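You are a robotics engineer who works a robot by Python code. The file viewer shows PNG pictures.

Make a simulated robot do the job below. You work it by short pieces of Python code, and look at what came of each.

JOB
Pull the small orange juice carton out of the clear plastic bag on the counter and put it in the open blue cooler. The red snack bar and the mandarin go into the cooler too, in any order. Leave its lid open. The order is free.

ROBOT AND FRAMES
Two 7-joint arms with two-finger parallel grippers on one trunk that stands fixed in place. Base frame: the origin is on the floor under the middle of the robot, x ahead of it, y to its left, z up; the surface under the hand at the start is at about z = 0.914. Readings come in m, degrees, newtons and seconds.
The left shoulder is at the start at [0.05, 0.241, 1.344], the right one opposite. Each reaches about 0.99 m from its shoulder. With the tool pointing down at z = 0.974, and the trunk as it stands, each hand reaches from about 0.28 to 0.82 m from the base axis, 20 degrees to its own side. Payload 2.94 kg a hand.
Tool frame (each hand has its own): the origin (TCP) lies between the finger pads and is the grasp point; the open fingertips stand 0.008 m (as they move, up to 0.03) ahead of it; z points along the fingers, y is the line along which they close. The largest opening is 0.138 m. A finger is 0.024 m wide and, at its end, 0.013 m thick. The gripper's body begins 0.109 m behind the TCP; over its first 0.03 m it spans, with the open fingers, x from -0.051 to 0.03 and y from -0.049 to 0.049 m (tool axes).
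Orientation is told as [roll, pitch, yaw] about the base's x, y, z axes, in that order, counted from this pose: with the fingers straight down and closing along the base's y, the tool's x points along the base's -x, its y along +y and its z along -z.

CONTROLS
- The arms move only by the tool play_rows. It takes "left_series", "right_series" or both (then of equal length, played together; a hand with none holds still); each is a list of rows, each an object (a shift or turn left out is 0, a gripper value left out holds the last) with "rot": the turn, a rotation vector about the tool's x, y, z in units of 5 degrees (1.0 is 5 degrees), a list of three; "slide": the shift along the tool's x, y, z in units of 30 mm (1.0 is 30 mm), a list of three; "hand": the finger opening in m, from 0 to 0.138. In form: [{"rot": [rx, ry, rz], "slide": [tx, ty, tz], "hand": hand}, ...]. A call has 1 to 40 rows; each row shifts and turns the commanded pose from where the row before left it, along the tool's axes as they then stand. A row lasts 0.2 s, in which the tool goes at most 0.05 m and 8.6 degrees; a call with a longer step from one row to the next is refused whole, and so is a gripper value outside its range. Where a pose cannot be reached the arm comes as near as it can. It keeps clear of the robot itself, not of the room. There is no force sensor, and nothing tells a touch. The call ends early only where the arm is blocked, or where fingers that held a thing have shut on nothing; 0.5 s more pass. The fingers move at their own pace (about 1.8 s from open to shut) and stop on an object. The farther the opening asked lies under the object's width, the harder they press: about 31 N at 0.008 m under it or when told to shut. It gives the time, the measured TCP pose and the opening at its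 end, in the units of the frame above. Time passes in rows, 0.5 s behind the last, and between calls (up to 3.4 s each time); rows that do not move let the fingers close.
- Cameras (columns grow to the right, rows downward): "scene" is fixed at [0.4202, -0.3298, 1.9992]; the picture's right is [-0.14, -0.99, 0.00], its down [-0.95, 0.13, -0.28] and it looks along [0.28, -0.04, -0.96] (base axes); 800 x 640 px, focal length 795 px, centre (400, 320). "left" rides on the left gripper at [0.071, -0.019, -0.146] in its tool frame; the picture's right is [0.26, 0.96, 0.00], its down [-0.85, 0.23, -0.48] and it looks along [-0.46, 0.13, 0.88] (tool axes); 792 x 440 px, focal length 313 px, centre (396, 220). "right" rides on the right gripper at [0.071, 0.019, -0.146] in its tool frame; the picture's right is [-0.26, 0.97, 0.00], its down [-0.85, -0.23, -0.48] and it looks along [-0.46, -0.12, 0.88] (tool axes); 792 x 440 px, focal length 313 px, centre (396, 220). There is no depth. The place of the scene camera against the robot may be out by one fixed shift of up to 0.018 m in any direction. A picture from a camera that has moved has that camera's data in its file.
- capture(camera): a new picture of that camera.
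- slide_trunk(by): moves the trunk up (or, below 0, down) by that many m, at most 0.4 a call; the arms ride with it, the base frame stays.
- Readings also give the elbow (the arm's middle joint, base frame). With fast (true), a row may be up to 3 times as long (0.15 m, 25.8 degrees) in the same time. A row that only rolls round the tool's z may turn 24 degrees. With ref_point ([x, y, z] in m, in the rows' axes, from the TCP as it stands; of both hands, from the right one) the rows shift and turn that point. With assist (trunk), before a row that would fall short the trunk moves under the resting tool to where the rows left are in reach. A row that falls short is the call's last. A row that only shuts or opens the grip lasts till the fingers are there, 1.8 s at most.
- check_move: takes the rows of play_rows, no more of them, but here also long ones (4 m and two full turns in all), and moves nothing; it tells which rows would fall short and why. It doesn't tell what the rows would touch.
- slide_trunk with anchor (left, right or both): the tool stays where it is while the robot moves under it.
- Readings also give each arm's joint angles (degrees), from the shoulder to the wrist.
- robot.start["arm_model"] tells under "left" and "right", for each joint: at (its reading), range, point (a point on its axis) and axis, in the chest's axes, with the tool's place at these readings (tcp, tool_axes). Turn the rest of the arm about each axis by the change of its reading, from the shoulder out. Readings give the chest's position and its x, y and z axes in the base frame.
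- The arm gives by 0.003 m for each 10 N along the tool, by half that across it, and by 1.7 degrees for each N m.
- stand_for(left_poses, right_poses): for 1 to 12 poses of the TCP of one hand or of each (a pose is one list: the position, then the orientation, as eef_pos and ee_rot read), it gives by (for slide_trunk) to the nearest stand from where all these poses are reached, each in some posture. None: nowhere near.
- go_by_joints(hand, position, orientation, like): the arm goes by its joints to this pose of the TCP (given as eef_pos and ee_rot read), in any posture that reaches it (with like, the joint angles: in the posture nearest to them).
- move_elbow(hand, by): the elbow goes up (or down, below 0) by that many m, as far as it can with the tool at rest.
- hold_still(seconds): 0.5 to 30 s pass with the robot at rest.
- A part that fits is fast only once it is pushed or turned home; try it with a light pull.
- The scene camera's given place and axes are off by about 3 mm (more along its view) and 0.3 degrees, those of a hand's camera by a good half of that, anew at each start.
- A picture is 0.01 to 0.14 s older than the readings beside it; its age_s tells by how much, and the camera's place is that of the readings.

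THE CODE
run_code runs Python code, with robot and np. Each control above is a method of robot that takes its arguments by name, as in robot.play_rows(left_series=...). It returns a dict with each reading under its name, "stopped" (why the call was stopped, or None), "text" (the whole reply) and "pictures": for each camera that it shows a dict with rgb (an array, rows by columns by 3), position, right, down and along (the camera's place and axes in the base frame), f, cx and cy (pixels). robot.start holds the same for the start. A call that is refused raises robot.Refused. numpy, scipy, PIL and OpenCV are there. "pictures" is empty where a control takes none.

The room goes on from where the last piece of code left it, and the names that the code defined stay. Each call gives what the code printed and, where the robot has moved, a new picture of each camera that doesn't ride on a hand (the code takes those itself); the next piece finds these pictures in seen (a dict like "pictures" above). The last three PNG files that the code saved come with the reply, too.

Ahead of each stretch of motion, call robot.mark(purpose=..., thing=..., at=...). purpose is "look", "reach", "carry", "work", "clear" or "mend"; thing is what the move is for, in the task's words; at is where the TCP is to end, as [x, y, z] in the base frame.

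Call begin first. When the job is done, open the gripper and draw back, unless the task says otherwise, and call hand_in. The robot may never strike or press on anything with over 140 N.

Request:
begin()

```text
The code runs in /workdir/runs/start0.
time: 0.0
left_eef_pos: [0.5842, -0.0781, 1.3039]
left_ee_rot: [0.0, -0.1, -0.1]
left_opening: 0.1381
left_joint angles: [100.3, 19.4, -50.1, 73.4, 92.8, -114.4, 76.8]
left_elbow: [0.4183, 0.2074, 1.4174]
right_eef_pos: [0.3112, -0.4051, 1.367]
right_ee_rot: [0.0, 0.0, -0.1]
right_opening: 0.1379
right_joint angles: [63.3, 108.4, -26.6, 109.1, -58.7, 115.2, -148.7]
right_elbow: [0.0692, -0.5978, 1.4637]
trunk travel left (down, up): [-0.491, 0.243]
chest position: [0.0089, -0.0011, 1.3214]
chest axes: [[0.9998, 0.0002, -0.022], [-0.0002, 1.0, 0.0004], [0.022, -0.0004, 0.9998]]
at 0 s; pictures: scene
```

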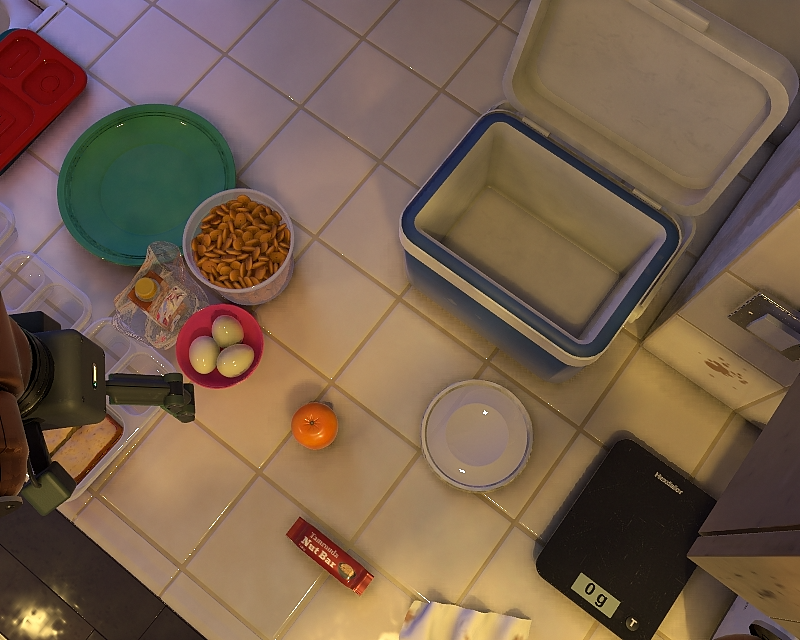

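```python
from PIL import Image
import cv2
print(robot.start.keys())
print(robot.start['text'])
print(robot.start['arm_model'])
P={}
for c in ['scene','left','right']:
    r=robot.capture(camera=c)
    P[c]=r['pictures'][c]
    print({k:v for k,v in P[c].items() if k!='rgb'})
Image.fromarray(P['left']['rgb']).resize((1584,880),Image.LANCZOS).save('l.png')
Image.fromarray(P['right']['rgb']).resize((1584,880),Image.LANCZOS).save('r.png')
Image.fromarray(P['scene']['rgb']).crop((60,170,320,420)).resize((1040,1000),Image.LANCZOS).save('s.png')
```

```text
dict_keys(['stopped', 'text', 'time', 'left_eef_pos', 'left_ee_rot', 'left_opening', 'left_joint angles', 'left_elbow', 'right_eef_pos', 'right_ee_rot', 'right_opening', 'right_joint angles', 'right_elbow', 'trunk travel left (down, up)', 'chest position', 'chest axes', 'pictures', 'arm_model'])
time: 0.0
left_eef_pos: [0.5842, -0.0781, 1.3039]
left_ee_rot: [0.0, -0.1, -0.1]
left_opening: 0.1381
left_joint angles: [100.3, 19.4, -50.1, 73.4, 92.8, -114.4, 76.8]
left_elbow: [0.4183, 0.2074, 1.4174]
right_eef_pos: [0.3112, -0.4051, 1.367]
right_ee_rot: [0.0, 0.0, -0.1]
right_opening: 0.1379
right_joint angles: [63.3, 108.4, -26.6, 109.1, -58.7, 115.2, -148.7]
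right_elbow: [0.0692, -0.5978, 1.4637]
trunk travel left (down, up): [-0.491, 0.243]
chest position: [0.0089, -0.0011, 1.3214]
chest axes: [[0.9998, 0.0002, -0.022], [-0.0002, 1.0, 0.0004], [0.022, -0.0004, 0.9998]]
{'left': {'at': [100.27, 19.42, -50.07, 73.36, 92.77, -114.43, 76.76], 'range': [[-66.0, 170.0], [-23.0, 147.0], [-147.0, 147.0], [2.0, 144.0], [-164.0, 164.0], [-115.0, 115.0], [-172.0, 172.0]], 'point': [[0.0196, 0.1755, 0.0001], [0.0411, 0.2418, 0.0246], [0.1516, 0.2401, 0.0451], [0.4065, 0.2069, 0.1049], [0.4593, 0.1168, 0.1532], [0.57, -0.0764, 0.2529], [0.5712, -0.0764, 0.1979]], 'axis': [[0.0001, -0.9555, -0.2951], [-0.1786, -0.2904, 0.9401], [-0.9832, 0.0154, -0.182], [0.1616, -0.3914, -0.9059], [-0.1999, 0.886, -0.4184], [-0.9731, -0.2295, -0.0211], [-0.0217, 0.0005, 0.9998]], 'slides': [False, False, False, False, False, False, False], 'tcp': [0.5756, -0.0765, -0.004], 'tool_axes': [[-0.9998, -0.0005, -0.0217], [-0.0005, 1.0, -0.0005], [0.0217, -0.0005, -0.9998]]}, 'right': {'at': [63.28, 108.37, -26.6, 109.12, -58.72, 115.16, -148.71], 'range': [[-66.0, 170.0], [-23.0, 147.0], [-147.0, 147.0], [2.0, 144.0], [-164.0, 164.0], [-115.0, 115.0], [-172.0, 172.0]], 'point': [[0.0196, -0.1744, 0.0002], [0.0392, -0.2448, 0.0117], [0.0371, -0.3518, 0.0459], [0.0576, -0.596, 0.144], [0.1498, -0.5708, 0.2079], [0.2953, -0.4042, 0.3111], [0.2965, -0.4042, 0.2561]], 'axis': [[-0.0001, -0.9552, 0.2959], [-0.4494, -0.2643, -0.8533], [-0.0185, -0.9523, 0.3047], [-0.5973, 0.2549, 0.7604], [0.7636, 0.4705, 0.4421], [-0.5196, 0.8543, -0.0118], [0.0222, -0.0003, -0.9998]], 'slides': [False, False, False, False, False, False, False], 'tcp': [0.301, -0.4043, 0.0541], 'tool_axes': [[-0.9998, -0.0005, -0.0222], [-0.0004, 1.0, -0.0003], [0.0222, -0.0003, -0.9998]]}}
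{'position': array([ 0.4202, -0.3298,  1.9992]), 'right': array([-0.1377, -0.9905,  0.    ]), 'down': array([-0.9495,  0.132 , -0.2848]), 'along': array([ 0.2821, -0.0392, -0.9586]), 'f': 795.0, 'cx': 400.0, 'cy': 320.0, 'age_s': 0.03}
{'position': array([ 0.5128, -0.0966,  1.4481]), 'right': array([-2.628e-01,  9.649e-01,  2.000e-04]), 'down': array([0.8486, 0.231 , 0.4759]), 'along': array([ 0.4591,  0.1253, -0.8795]), 'f': 313.1, 'cx': 396.0, 'cy': 220.0, 'age_s': 0.031}
{'position': array([ 0.2391, -0.3863,  1.5112]), 'right': array([0.2621, 0.965 , 0.0021]), 'down': array([ 0.8488, -0.2315,  0.4753]), 'along': array([ 0.4592, -0.1227, -0.8798]), 'f': 313.1, 'cx': 396.0, 'cy': 220.0, 'age_s': 0.033}
at 0 s; pictures: l.png, r.png, s.png
```

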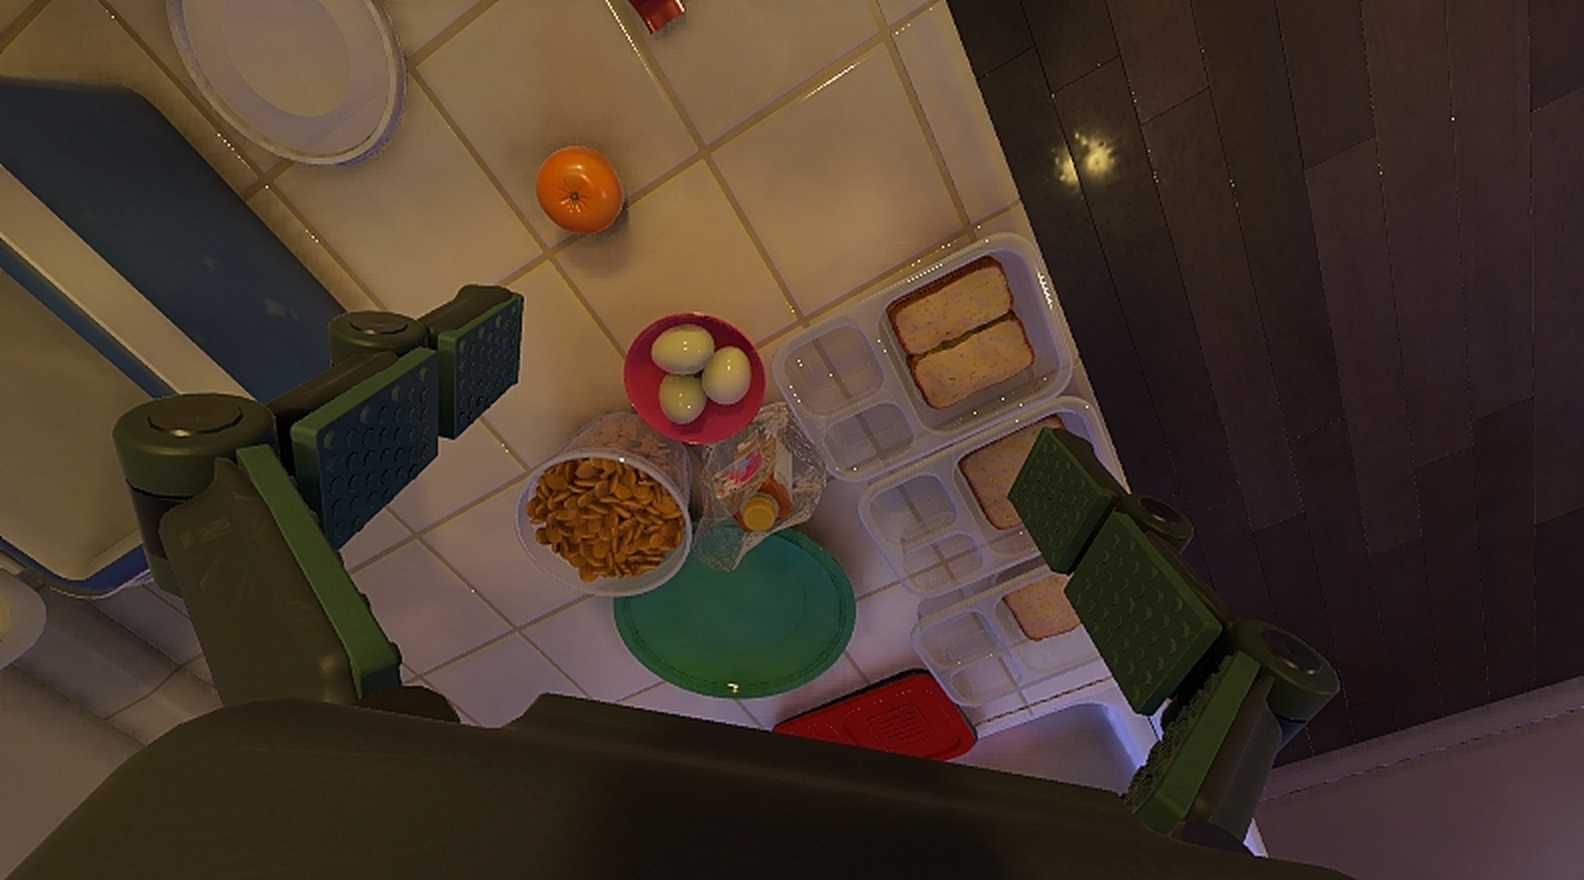

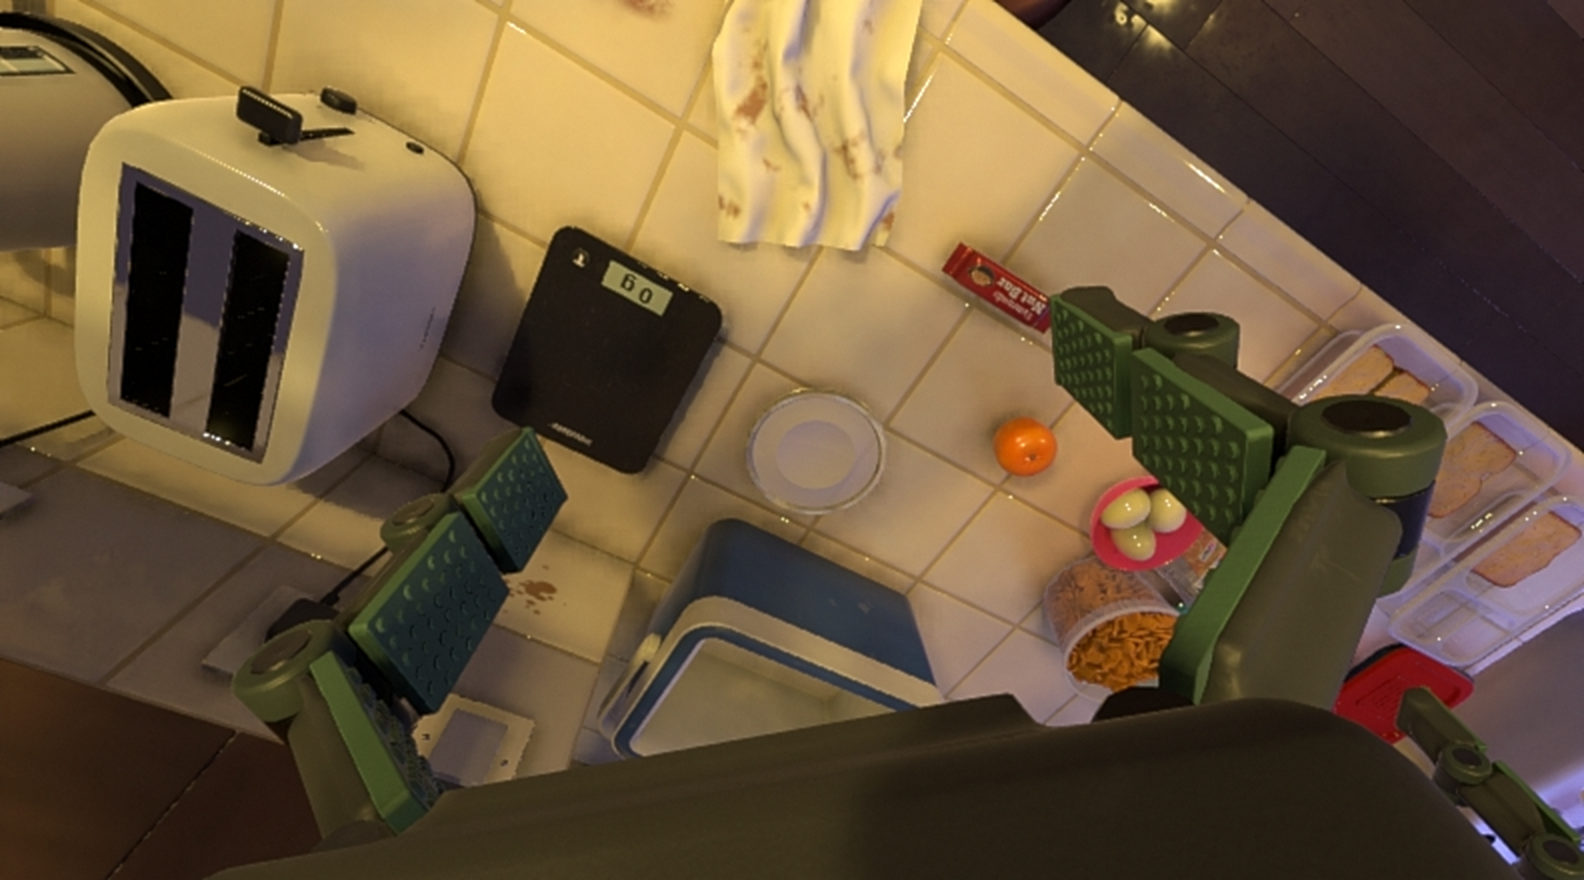

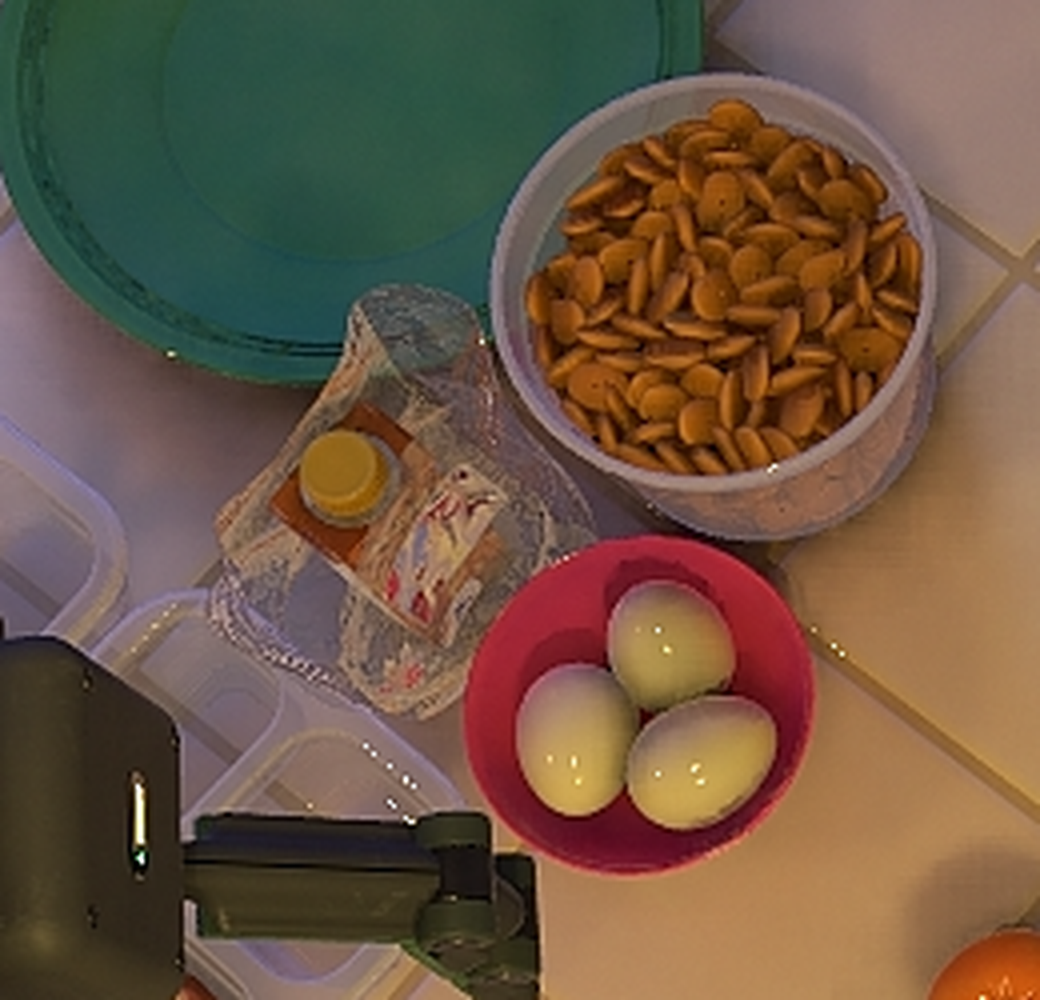

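```python
def crop(p,box,s,name,gamma=0.7,grid=10):
    im=Image.fromarray(p['rgb']).crop(box).resize(((box[2]-box[0])*s,(box[3]-box[1])*s),Image.BICUBIC)
    a=(255*(np.array(im)/255.)**gamma).astype(np.uint8).copy()
    for x in range((box[0]//grid+1)*grid,box[2],grid):
        X=int((x-box[0])*s); cv2.line(a,(X,0),(X,8),(255,255,0),1)
        if x%(2*grid)==0: cv2.putText(a,str(x),(X-12,20),0,0.4,(255,255,0),1)
    for y in range((box[1]//grid+1)*grid,box[3],grid):
        Y=int((y-box[1])*s); cv2.line(a,(0,Y),(8,Y),(255,255,0),1)
        if y%(2*grid)==0: cv2.putText(a,str(y),(10,Y+4),0,0.4,(255,255,0),1)
    Image.fromarray(a).save(name)
def avg(c,n=6):
    ps=[robot.capture(camera=c)['pictures'][c] for _ in range(n)]
    p=dict(ps[-1]); p['rgb']=np.mean([q['rgb'] for q in ps],0).round().astype(np.uint8); return p
P={c:avg(c,4) for c in ['scene','left','right']}
crop(P['left'],(330,185,430,300),9,'l.png')
crop(P['scene'],(100,230,220,360),8,'s.png')
crop(P['scene'],(380,0,800,400),3,'c.png',grid=20)
```

```text
at 0 s; pictures: l.png, s.png, c.png
```

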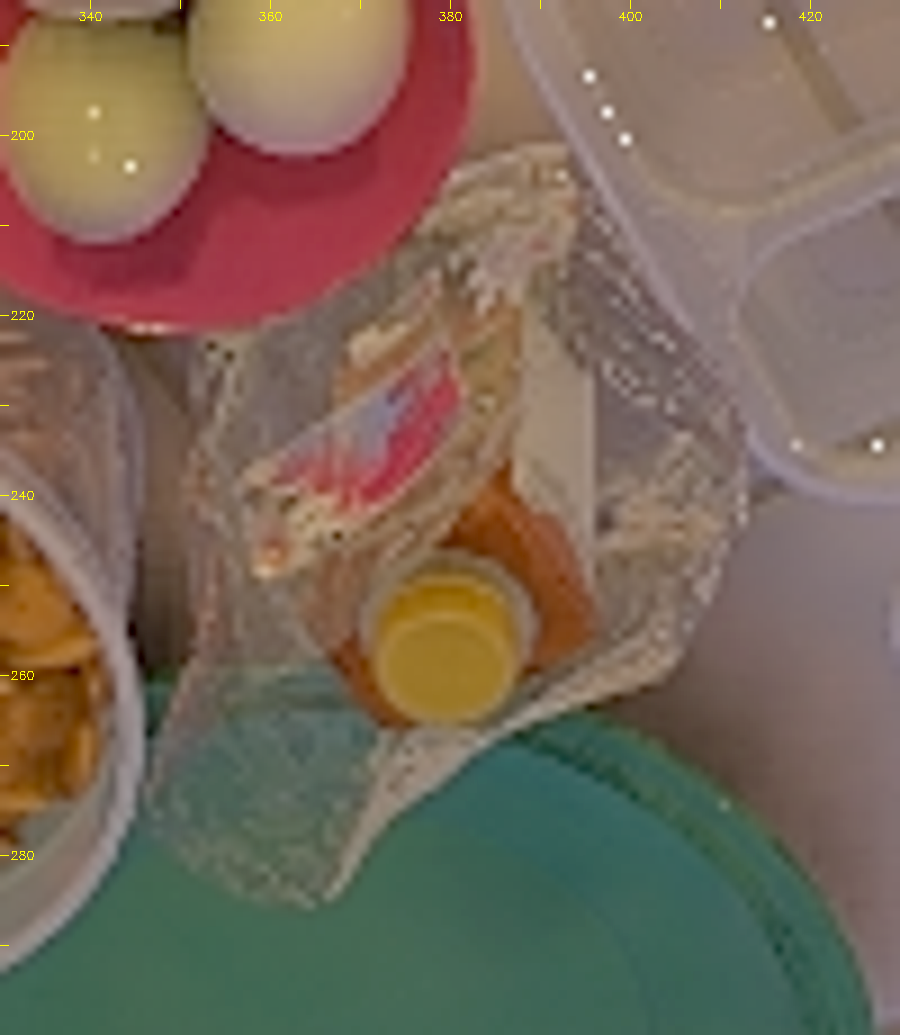

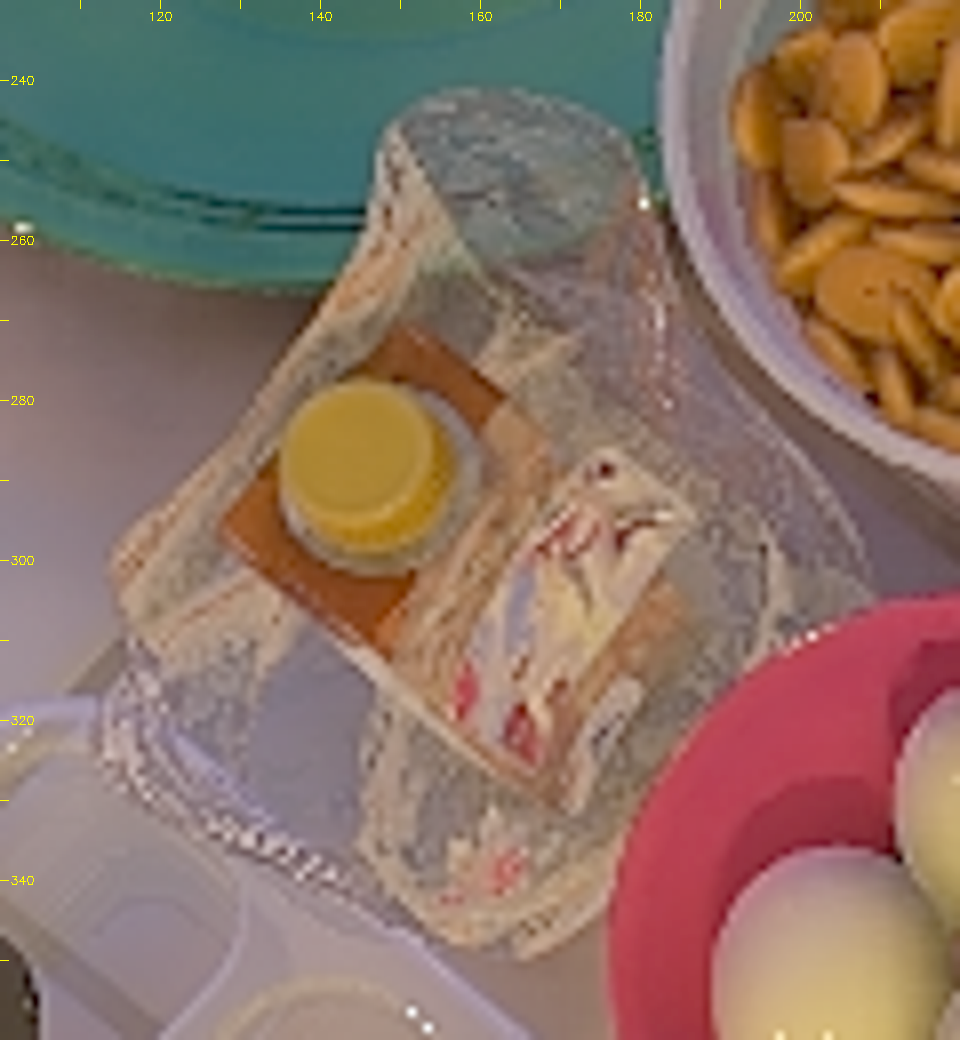

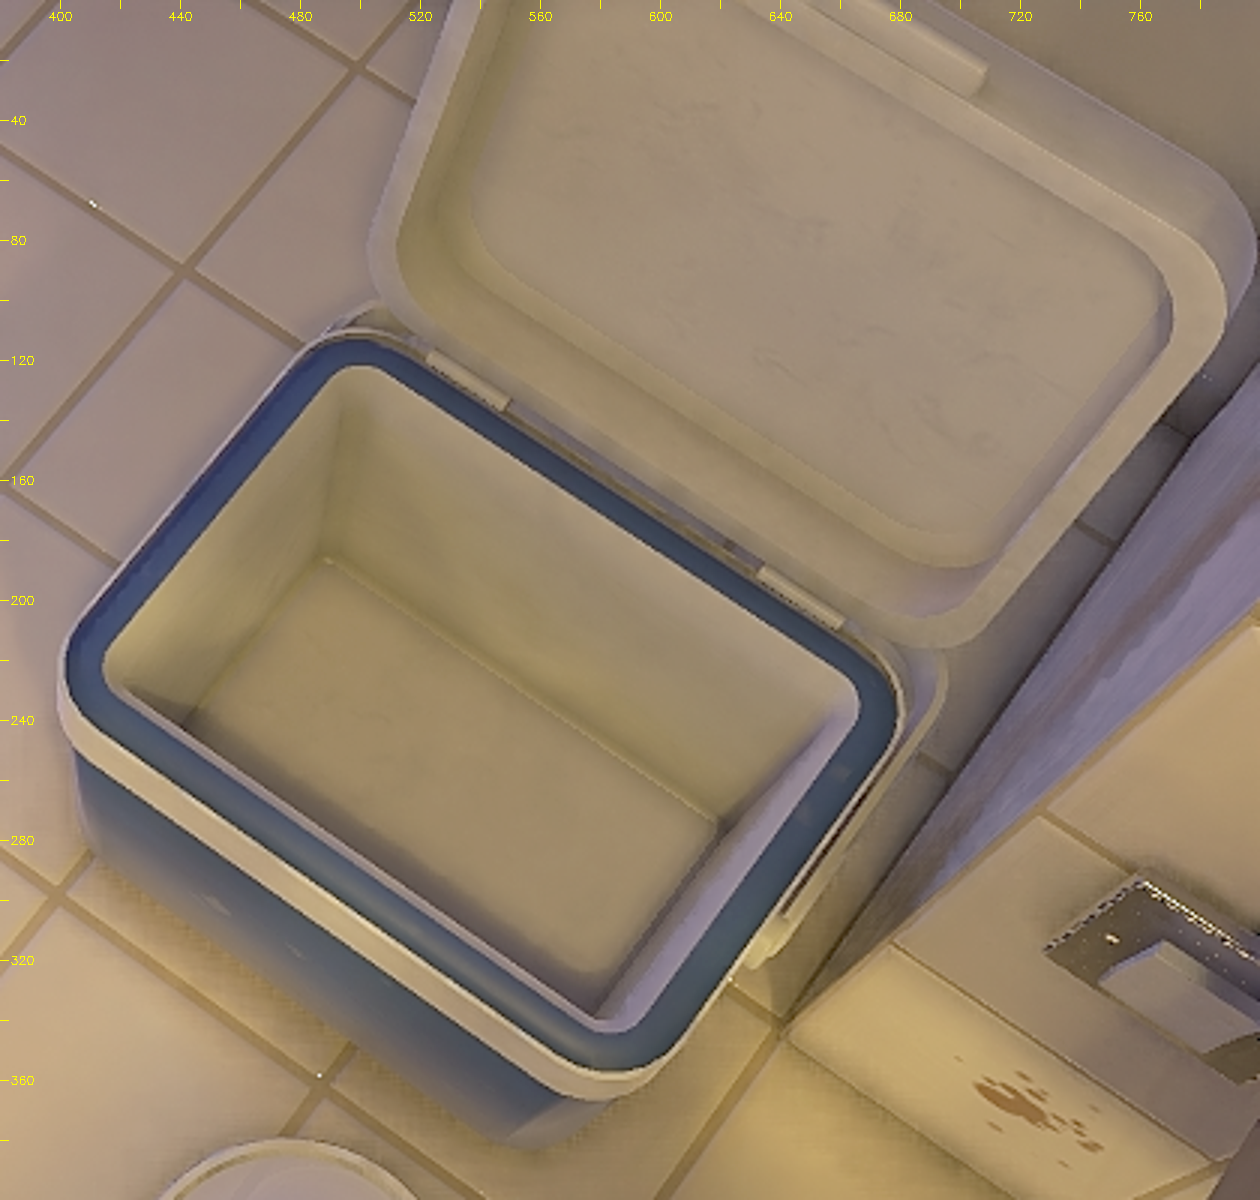

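```python
def ray(p,u,v):
    d=p['along']+p['right']*(u-p['cx'])/p['f']+p['down']*(v-p['cy'])/p['f']; return np.array(p['position'],float),d/np.linalg.norm(d)
def onz(p,u,v,z):
    o,d=ray(p,u,v); return o+d*(z-o[2])/d[2]
def tri(*obs):
    A=np.zeros((3,3));b=np.zeros(3);R=[]
    for p,u,v in obs:
        o,d=ray(p,u,v);M=np.eye(3)-np.outer(d,d);A+=M;b+=M@o;R.append((M,o))
    x=np.linalg.solve(A,b); return x.round(4),[round(float(np.linalg.norm(M@(x-o))),4) for M,o in R]
def proj(p,X):
    d=np.array(X)-p['position']; z=d@p['along']; return np.array([p['cx']+p['f']*(d@p['right'])/z,p['cy']+p['f']*(d@p['down'])/z])
np.set_printoptions(precision=4,suppress=True)
S,L,R=P['scene'],P['left'],P['right']
print('stem',tri((S,311.5,422.5),(L,287.5,98),(R,517,228)), tri((L,287.5,98),(R,517,228)))
for n,s,l,r in [('a',(331,382),(274.5,127),None),('b',(259,471),(352.5,75.5),None),('c',(420,451),(205.5,33.5),(444,213)),('d',(399,297),None,(457.5,291))]:
    print(n,onz(S,*s,.914), onz(L,*l,.914) if l else None, onz(R,*r,.914) if r else None)
print('cap',tri((S,144.3,286.3),(L,379.3,259.3)))
print('corner',tri((S,127.3,295.5),(L,396.5,255)))
print('corner',tri((S,148.5,312.5),(L,386.5,238)))
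crop(S,(240,360,440,620),5,'s.png')
crop(L,(180,0,420,150),6,'l.png')
crop(R,(400,100,600,320),5,'r.png')
```

```text
stem (array([ 0.6076, -0.2342,  0.9623]), [0.0063, 0.0054, 0.0025]) (array([ 0.6116, -0.2321,  0.9599]), [0.0023, 0.0023])
a [ 0.6636 -0.2667  0.914 ] [ 0.6745 -0.2628  0.914 ] None
b [ 0.5554 -0.1567  0.914 ] [ 0.5633 -0.1527  0.914 ] None
c [ 0.5521 -0.3755  0.914 ] [ 0.5649 -0.3718  0.914 ] [ 0.5614 -0.3659  0.914 ]
d [ 0.7739 -0.3775  0.914 ] None [ 0.7833 -0.3752  0.914 ]
cap (array([ 0.7903, -0.051 ,  1.0508]), [0.0048, 0.0048])
corner (array([ 0.7865, -0.0245,  1.0352]), [0.0046, 0.0046])
corner (array([ 0.7642, -0.0471,  1.0262]), [0.0055, 0.0055])
at 0 s; pictures: s.png, l.png, r.png
```

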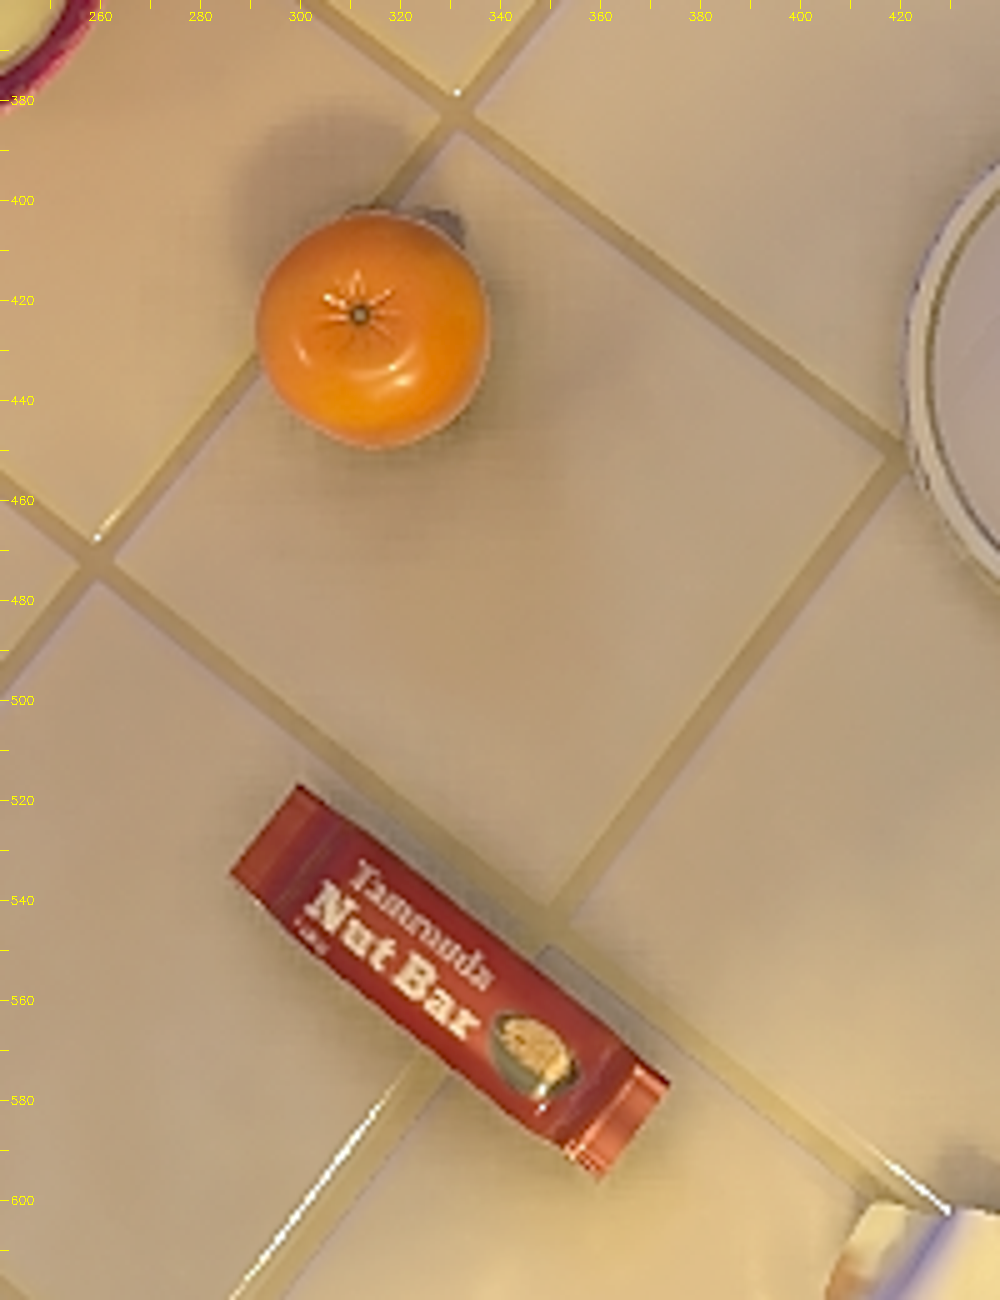

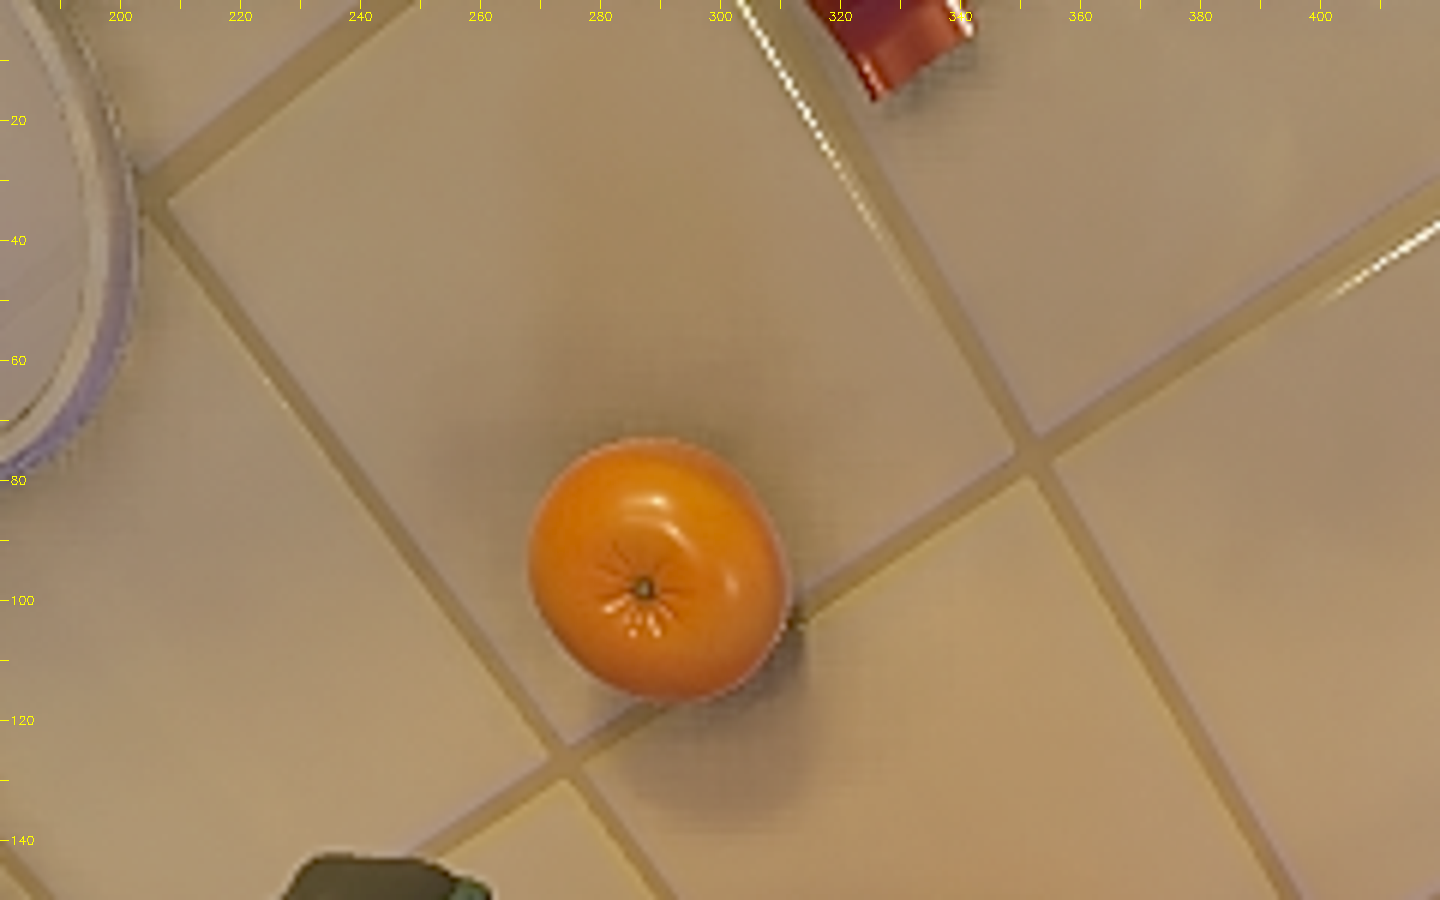

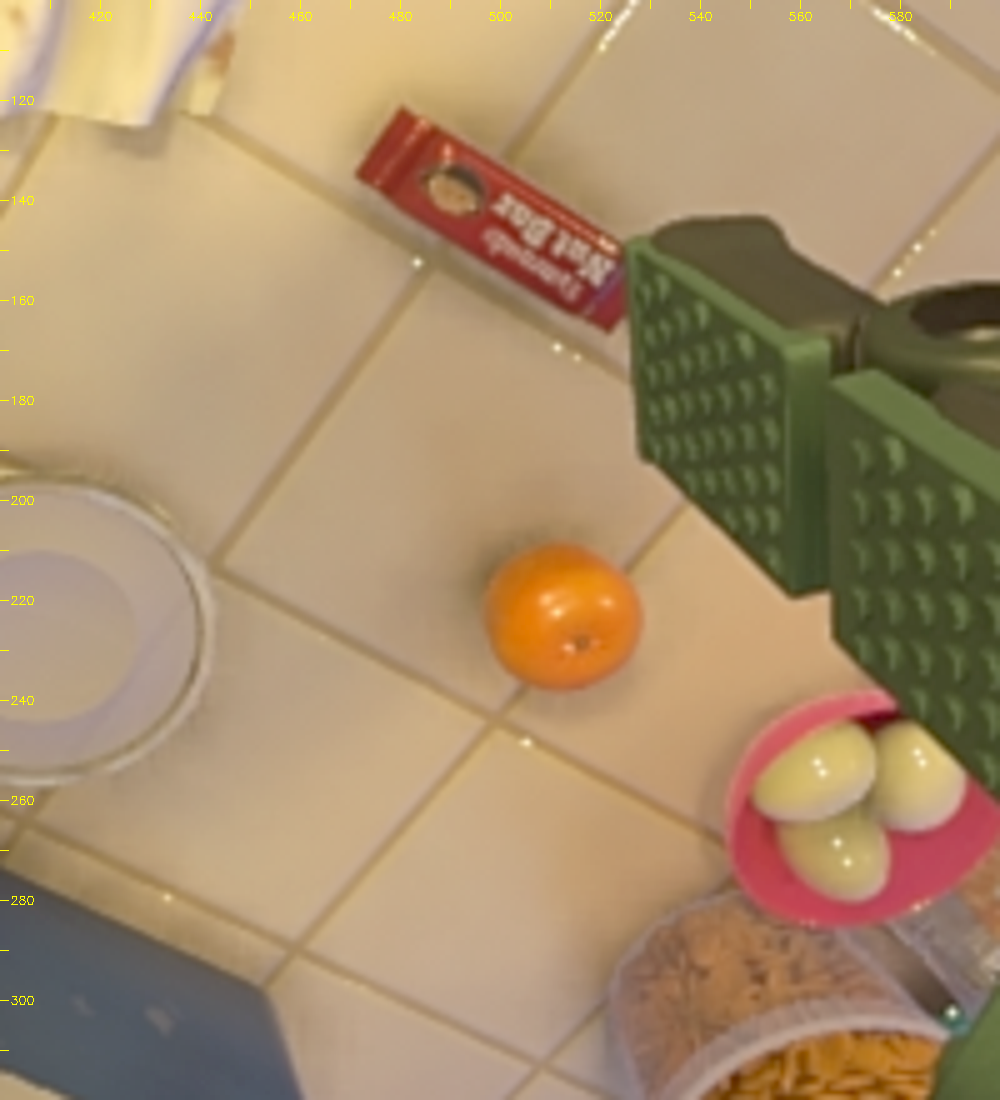

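```python
from scipy.optimize import least_squares
from scipy.spatial.transform import Rotation as Ro
obs=[ # (onplane, {cam:(u,v)})
(1,{'S':(331.3,381.8),'L':(274.2,126.8),'R':(499.3,244)}),
(1,{'S':(259.5,471.3),'L':(352,76.3)}),
(1,{'S':(420.3,451.5),'L':(204.5,33.5),'R':(443,213.5)}),
(1,{'S':(399.3,297.3),'R':(459.3,290)}),
(1,{'S':(350.5,545),'R':(484.5,153.5)}),
(1,{'S':(486.5,361.5),'L':(132,92),'R':(404.3,263.5)}),
(0,{'S':(311.8,423),'L':(287.4,98),'R':(516.5,228.3)}),
(0,{'S':(299.5,516.7),'L':(325.7,17),'R':(521.8,166.7)}),
(0,{'S':(285.8,534.5),'L':(342.3,5.7)}),
(0,{'S':(374,576.5),'R':(471,134.7)}),
(0,{'S':(360,596),'R':(480.5,121)}),
(0,{'S':(144.3,286.3),'L':(379.3,259.3)}),
(0,{'S':(127.3,295.5),'L':(396.5,255)}),
]
def adj(p,q):
    p=dict(p);Rm=Ro.from_rotvec(q[3:]).as_matrix()
    p['position']=p['position']+q[:3]
    for k in('right','down','along'):p[k]=Rm@p[k]
    return p
C0={'S':S,'L':L,'R':R}
X0=np.array([tri(*[(C0[c],*uv) for c,uv in o.items()])[0] for _,o in obs])
def res(x):
    r=[];C={}
    for i,c in enumerate('SLR'):
        q=x[6*i:6*i+6];C[c]=adj(C0[c],q)
        r+=list(q[:3]/(0.01 if c=='S' else 0.002))+list(q[3:]/np.radians(0.3 if c=='S' else 0.2))
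    zp=x[18];r.append((zp-.914)/.002)
    X=x[19:].reshape(-1,3)
    for (pl,o),Xi in zip(obs,X):
        if pl:r.append((Xi[2]-zp)/.0005)
        for c,uv in o.items(): r+=list((proj(C[c],Xi)-uv)/0.5)
    return np.array(r)
sol=least_squares(res,np.r_[np.zeros(18),.914,X0.ravel()],x_scale=0.01)
x=sol.x;print(sol.cost,x[:18].reshape(3,6),x[18]);print(x[19:].reshape(-1,3))
qS,qL,qR=x[:6],x[6:12],x[12:18]
S2,L2,R2=adj(S,qS),adj(L,qL),adj(R,qR)
crop(R,(280,240,500,400),6,'r.png',gamma=.6)
crop(L,(0,20,200,340),4,'l.png',gamma=.6)
```

```text
21.74675881144509 [[ 0.0078  0.0057 -0.0002 -0.001  -0.0023  0.0048]
 [-0.0001  0.0001 -0.0012  0.004   0.0015 -0.0048]
 [-0.0002 -0.0003  0.001  -0.0023 -0.002   0.0024]] 0.9142285506832248
[[ 0.6731 -0.2612  0.9143]
 [ 0.5639 -0.1517  0.9142]
 [ 0.5625 -0.37    0.9143]
 [ 0.784  -0.3713  0.9142]
 [ 0.4537 -0.2637  0.9143]
 [ 0.6738 -0.4811  0.9142]
 [ 0.6121 -0.2322  0.9586]
 [ 0.4973 -0.2006  0.9232]
 [ 0.4777 -0.1806  0.9207]
 [ 0.4099 -0.2882  0.923 ]
 [ 0.3889 -0.2678  0.9257]
 [ 0.8014 -0.045   1.0379]
 [ 0.7989 -0.0172  1.0192]]
at 0 s; pictures: r.png, l.png
```

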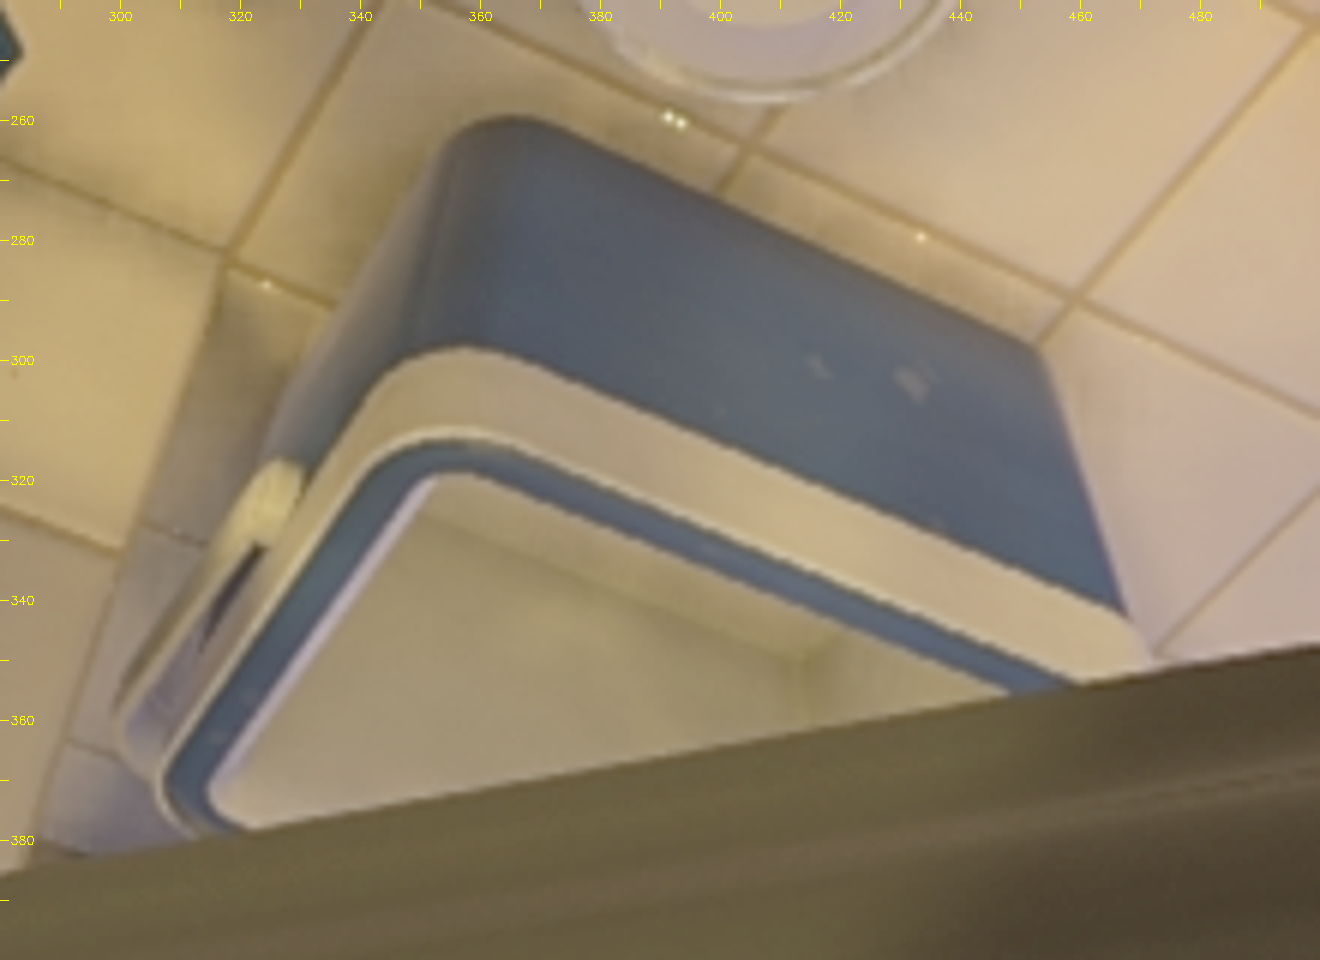

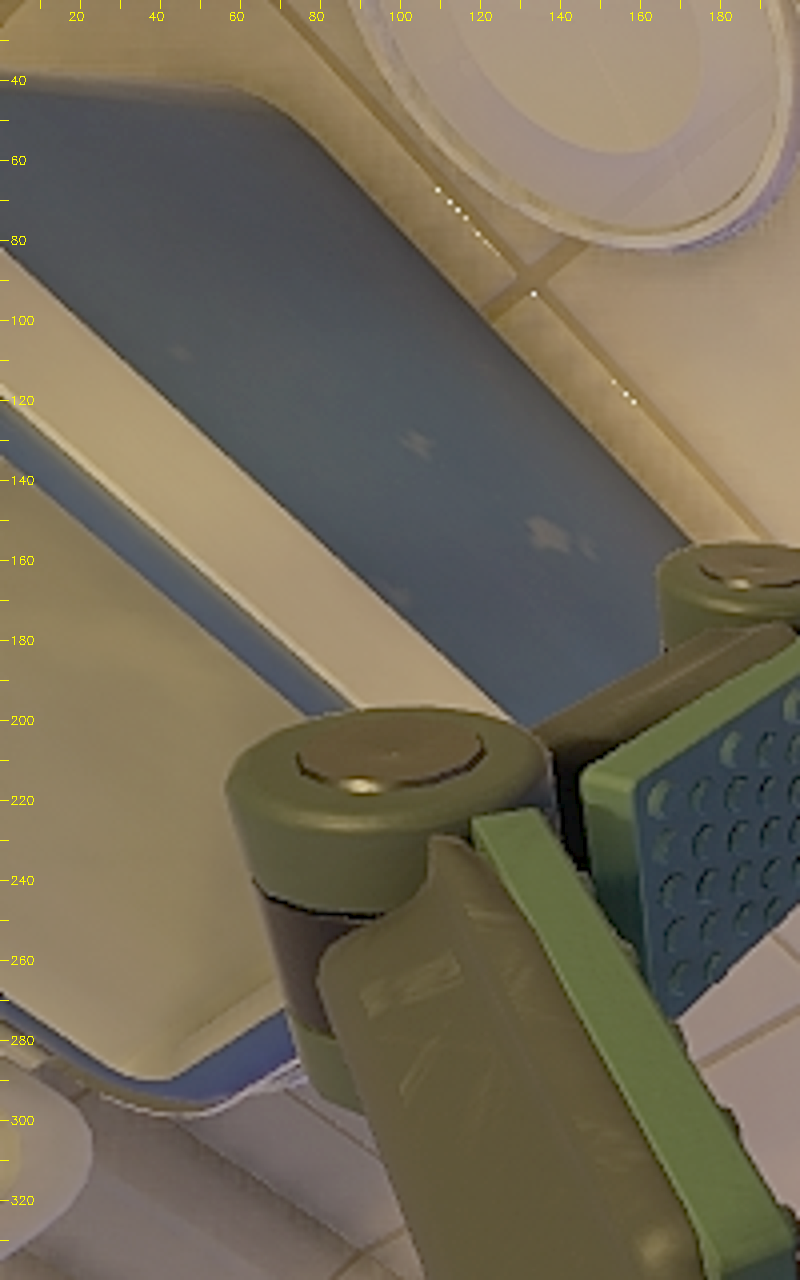

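```python
print('near right inner',tri((S2,584,343.5),(R2,354.5,318.7)))
print('far right inner',tri((S2,665.5,233),(R2,315,373)))
print('far left inner',tri((S2,499,121.5),(L2,38,289.5)))
print('floor corner far left',tri((S2,487.5,186),(R2,414,351)))
for z in (1.09,1.1):
  print([onz(S2,u,v,z) for u,v in [(497,117),(670,232),(585,349),(410,225)]])
print([onz(S2,u,v,.93) for u,v in [(487.5,186),(620,273),(579,337),(441,239)]])
# counter frame
e1=np.array([.7071,-.7071,0]);e2=np.array([.7071,.7071,0])
def cf(X): return np.array([X@e1,X@e2,X[2]])
for u,v in [(497,117),(670,232),(585,349),(410,225)]: print(cf(onz(S2,u,v,1.095)))
for u,v in [(487.5,186),(620,273),(579,337),(441,239)]: print(cf(onz(S2,u,v,.93)))
print('lid corner');
for z in (1.15,1.2,1.25,1.3): print(cf(onz(S2,790,98,z)))
print('wall corner',cf(onz(S2,642,345,.914)),onz(S2,642,345,.914))
print('cabinet corner')
for z in (1.3,1.35,1.4,1.45,1.5): print(onz(S2,688,556,z),cf(onz(S2,688,556,z)))
print('tub centre',tri((S2,238.5,240),(L2,302,262)))
print('bowl centre',tri((S2,220,346),(L2,347.5,189),(R2,574,261)))
crop(S,(560,200,800,640),3,'s.png',gamma=.6,grid=20)
crop(R,(0,0,792,440),2,'r.png',gamma=.6,grid=20)
```

```text
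near right inner (array([ 0.6398, -0.5729,  1.0918]), [0.0005, 0.0005])
far right inner (array([ 0.7642, -0.7005,  1.093 ]), [0.0011, 0.0011])
far left inner (array([ 0.9467, -0.5235,  1.0884]), [0.0003, 0.0003])
floor corner far left (array([ 0.9218, -0.5198,  0.9543]), [0.0012, 0.0012])
[array([ 0.9529, -0.5216,  1.09  ]), array([ 0.7661, -0.7064,  1.09  ]), array([ 0.6335, -0.5727,  1.09  ]), array([ 0.818 , -0.3895,  1.09  ])]
[array([ 0.9471, -0.5194,  1.1   ]), array([ 0.7624, -0.7022,  1.1   ]), array([ 0.6313, -0.5699,  1.1   ]), array([ 0.8137, -0.3887,  1.1   ])]
[array([ 0.9333, -0.5231,  0.93  ]), array([ 0.7733, -0.6884,  0.93  ]), array([ 0.6878, -0.6116,  0.93  ]), array([ 0.859 , -0.4425,  0.93  ])]
[1.0398 0.3037 1.095 ]
[1.0385 0.0424 1.095 ]
[0.8511 0.0432 1.095 ]
[0.852  0.3018 1.095 ]
[1.0298 0.2901 0.93  ]
[1.0335 0.06   0.93  ]
[0.9188 0.0539 0.93  ]
[0.9203 0.2945 0.93  ]
lid corner
[1.2467 0.0214 1.15  ]
[1.2046 0.0245 1.2   ]
[1.1625 0.0275 1.25  ]
[1.1204 0.0306 1.3   ]
wall corner [ 0.9688 -0.0236  0.914 ] [ 0.6684 -0.7017  0.914 ]
cabinet corner
[ 0.3975 -0.5654  1.3   ] [ 0.6808 -0.1188  1.3   ]
[ 0.3996 -0.5481  1.35  ] [ 0.6702 -0.105   1.35  ]
[ 0.4018 -0.5309  1.4   ] [ 0.6595 -0.0913  1.4   ]
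[ 0.404  -0.5136  1.45  ] [ 0.6489 -0.0775  1.45  ]
[ 0.4062 -0.4964  1.5   ] [ 0.6382 -0.0638  1.5   ]
tub centre (array([ 0.8586, -0.1663,  1.0137]), [0.0014, 0.0014])
bowl centre (array([ 0.7319, -0.1189,  0.956 ]), [0.0019, 0.0016, 0.0028])
at 0 s; pictures: s.png, r.png
```

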